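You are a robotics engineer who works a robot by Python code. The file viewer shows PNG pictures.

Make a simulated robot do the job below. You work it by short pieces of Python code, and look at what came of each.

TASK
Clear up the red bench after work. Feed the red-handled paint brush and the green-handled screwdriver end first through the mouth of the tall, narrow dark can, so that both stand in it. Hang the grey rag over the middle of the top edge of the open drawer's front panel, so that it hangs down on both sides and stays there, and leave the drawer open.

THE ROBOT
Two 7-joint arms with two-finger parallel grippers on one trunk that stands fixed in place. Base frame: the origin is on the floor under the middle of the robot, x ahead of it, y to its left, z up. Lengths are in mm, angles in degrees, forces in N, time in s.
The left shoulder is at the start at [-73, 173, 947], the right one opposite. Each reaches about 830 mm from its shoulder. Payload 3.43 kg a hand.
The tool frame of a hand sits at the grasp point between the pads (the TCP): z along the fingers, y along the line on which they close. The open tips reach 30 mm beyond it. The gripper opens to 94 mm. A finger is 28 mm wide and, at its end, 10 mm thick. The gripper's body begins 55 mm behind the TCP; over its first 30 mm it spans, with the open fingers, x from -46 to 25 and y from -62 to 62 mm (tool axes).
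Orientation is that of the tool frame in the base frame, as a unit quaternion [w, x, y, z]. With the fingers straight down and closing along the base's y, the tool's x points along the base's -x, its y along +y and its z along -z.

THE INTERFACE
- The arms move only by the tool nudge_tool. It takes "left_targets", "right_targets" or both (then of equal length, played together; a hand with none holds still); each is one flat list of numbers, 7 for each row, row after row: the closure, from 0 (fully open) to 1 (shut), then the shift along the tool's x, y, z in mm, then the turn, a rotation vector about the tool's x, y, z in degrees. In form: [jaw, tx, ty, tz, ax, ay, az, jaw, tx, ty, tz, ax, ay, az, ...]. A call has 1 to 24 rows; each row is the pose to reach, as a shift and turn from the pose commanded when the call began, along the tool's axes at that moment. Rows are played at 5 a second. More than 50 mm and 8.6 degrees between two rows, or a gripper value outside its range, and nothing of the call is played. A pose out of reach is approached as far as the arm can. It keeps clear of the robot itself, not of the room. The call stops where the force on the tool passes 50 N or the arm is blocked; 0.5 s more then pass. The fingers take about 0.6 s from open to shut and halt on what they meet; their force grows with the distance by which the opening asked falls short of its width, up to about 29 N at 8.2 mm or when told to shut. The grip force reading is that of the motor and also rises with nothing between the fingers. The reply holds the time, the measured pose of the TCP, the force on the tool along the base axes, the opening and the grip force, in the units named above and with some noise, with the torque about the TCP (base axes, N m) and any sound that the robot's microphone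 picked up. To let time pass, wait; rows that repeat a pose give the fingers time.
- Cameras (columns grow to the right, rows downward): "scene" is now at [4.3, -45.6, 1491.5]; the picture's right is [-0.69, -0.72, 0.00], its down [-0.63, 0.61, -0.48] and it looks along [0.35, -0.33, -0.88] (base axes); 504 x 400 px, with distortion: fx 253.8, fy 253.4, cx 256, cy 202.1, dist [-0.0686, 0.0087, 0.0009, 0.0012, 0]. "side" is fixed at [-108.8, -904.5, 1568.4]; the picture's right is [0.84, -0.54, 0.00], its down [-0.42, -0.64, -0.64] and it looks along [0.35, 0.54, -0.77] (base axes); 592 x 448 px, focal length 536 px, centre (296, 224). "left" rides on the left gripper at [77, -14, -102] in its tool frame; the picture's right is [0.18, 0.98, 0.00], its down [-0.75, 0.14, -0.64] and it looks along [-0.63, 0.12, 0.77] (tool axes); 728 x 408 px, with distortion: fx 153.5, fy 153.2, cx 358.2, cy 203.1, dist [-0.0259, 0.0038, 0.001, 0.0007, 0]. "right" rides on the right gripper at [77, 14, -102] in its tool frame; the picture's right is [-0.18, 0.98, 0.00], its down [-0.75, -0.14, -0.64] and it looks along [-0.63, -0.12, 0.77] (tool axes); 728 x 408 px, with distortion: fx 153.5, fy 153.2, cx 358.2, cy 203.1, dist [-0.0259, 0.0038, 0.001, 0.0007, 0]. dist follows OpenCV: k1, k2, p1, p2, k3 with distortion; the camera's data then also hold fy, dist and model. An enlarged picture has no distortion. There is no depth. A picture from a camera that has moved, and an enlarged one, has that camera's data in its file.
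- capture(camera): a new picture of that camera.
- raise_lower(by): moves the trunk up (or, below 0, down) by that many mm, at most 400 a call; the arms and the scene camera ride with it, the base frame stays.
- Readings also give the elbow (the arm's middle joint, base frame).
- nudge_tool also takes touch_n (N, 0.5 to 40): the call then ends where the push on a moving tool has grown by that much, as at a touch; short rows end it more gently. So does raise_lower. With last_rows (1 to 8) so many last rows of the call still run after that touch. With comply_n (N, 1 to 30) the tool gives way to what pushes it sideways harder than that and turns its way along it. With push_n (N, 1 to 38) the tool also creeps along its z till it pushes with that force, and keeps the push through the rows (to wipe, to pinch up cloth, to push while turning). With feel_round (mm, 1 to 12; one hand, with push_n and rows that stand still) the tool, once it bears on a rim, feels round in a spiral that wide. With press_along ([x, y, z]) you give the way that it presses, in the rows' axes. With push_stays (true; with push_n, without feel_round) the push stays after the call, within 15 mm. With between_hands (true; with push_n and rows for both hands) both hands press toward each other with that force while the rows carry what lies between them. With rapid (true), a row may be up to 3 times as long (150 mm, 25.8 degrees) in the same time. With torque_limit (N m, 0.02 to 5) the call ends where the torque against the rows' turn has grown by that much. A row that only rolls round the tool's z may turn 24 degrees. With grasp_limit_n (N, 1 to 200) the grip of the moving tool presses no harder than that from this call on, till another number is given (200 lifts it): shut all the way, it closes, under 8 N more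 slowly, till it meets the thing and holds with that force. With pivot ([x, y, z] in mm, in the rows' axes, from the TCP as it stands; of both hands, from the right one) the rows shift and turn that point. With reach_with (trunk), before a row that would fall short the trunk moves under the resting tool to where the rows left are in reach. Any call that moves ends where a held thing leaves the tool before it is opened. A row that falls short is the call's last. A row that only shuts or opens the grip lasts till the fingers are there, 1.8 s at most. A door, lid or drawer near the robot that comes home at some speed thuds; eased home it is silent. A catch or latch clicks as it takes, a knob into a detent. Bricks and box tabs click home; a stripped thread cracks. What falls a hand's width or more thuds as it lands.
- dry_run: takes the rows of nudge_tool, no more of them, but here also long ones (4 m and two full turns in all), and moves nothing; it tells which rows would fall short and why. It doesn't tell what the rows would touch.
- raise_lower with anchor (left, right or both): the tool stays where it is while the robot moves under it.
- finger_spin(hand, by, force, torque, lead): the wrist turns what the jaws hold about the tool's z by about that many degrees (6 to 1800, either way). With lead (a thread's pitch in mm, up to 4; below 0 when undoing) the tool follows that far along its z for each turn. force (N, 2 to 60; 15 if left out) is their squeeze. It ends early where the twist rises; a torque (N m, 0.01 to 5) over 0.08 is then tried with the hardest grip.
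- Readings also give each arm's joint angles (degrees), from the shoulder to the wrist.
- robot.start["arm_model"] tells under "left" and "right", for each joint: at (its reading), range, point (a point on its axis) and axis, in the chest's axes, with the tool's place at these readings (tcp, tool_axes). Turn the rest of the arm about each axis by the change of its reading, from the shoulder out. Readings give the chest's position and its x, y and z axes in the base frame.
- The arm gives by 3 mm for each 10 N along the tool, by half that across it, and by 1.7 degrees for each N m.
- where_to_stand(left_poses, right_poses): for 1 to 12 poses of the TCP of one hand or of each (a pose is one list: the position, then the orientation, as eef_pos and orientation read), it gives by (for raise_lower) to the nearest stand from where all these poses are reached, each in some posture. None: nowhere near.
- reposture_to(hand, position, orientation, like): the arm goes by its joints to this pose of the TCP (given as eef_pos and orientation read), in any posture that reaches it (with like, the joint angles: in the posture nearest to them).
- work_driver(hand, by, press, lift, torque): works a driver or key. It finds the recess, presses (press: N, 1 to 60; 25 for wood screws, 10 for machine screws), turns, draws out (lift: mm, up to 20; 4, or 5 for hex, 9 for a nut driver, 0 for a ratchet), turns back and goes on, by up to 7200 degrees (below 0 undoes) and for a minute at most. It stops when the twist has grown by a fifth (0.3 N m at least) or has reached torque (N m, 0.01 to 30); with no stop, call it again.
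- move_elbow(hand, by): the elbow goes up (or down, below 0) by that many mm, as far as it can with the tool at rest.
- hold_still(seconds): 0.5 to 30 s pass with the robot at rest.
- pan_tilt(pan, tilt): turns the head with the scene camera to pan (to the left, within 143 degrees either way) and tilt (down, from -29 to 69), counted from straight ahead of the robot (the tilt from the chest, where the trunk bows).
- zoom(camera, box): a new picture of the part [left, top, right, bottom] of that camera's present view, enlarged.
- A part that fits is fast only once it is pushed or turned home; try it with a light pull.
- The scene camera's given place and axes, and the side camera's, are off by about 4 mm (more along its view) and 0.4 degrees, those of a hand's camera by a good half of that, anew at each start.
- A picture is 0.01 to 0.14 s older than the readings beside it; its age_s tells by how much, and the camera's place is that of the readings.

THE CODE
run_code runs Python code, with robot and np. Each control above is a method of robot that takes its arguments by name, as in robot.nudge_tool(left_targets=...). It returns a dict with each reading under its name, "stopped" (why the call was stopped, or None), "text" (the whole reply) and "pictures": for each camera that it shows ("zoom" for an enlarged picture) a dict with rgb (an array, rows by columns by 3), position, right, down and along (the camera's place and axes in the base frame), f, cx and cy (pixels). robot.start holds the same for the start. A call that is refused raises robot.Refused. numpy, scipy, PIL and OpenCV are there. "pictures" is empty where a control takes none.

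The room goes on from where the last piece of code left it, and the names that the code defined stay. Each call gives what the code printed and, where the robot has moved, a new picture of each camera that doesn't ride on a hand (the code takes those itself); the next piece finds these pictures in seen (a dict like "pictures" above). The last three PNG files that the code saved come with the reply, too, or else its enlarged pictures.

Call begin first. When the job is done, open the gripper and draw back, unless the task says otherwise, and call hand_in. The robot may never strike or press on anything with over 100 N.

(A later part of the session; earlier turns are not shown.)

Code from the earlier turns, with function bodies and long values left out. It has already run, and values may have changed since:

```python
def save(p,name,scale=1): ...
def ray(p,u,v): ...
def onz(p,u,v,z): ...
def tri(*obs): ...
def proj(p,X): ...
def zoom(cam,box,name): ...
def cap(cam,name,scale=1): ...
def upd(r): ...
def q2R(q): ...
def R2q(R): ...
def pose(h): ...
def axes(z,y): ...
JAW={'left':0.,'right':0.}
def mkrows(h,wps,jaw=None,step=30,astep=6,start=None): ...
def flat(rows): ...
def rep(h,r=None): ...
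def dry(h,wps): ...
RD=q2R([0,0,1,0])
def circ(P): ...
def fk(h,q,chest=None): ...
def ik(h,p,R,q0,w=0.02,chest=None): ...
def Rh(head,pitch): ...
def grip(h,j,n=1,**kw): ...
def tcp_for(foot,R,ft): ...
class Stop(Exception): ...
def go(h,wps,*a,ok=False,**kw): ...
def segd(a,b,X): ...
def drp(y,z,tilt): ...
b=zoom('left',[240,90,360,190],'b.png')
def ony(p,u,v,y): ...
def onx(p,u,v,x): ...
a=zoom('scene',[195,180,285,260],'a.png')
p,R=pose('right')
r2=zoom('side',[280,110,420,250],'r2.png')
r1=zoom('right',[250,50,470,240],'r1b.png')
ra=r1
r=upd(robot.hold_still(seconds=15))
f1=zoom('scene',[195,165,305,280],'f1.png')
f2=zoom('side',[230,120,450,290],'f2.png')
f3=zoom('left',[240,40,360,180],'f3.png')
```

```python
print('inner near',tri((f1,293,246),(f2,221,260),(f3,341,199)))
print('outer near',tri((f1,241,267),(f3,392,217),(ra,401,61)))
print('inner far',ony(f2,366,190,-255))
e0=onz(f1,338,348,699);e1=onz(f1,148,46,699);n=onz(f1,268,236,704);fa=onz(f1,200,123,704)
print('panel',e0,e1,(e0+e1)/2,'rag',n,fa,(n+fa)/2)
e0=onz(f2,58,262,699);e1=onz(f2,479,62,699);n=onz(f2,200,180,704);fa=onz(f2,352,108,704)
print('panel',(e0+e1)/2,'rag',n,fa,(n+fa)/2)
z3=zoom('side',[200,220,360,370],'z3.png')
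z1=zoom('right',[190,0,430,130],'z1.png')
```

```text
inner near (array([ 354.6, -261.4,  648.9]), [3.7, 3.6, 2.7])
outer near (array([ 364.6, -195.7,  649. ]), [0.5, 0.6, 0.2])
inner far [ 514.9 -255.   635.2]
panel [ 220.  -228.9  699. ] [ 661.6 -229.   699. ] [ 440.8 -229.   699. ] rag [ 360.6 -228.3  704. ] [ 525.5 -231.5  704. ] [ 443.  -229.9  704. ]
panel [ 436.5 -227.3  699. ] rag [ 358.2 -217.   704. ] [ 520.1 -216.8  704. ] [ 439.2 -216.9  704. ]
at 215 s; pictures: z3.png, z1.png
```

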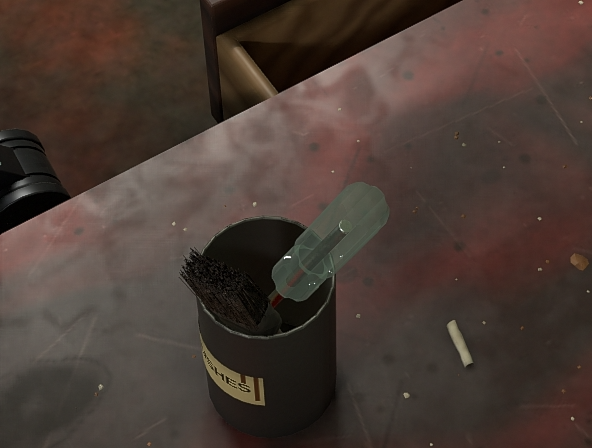

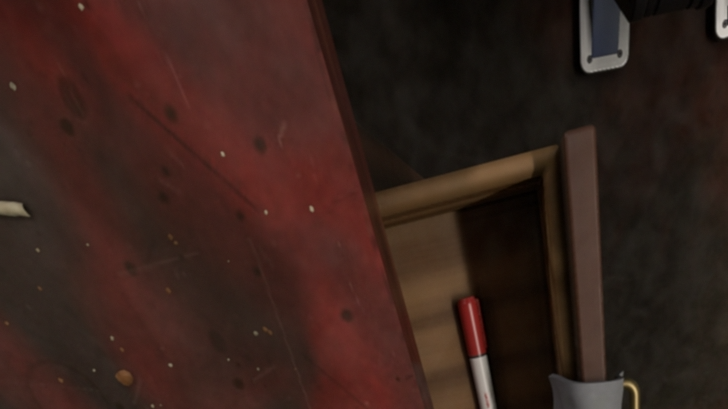

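Request:
hand_in()

```text
Handed in.
```

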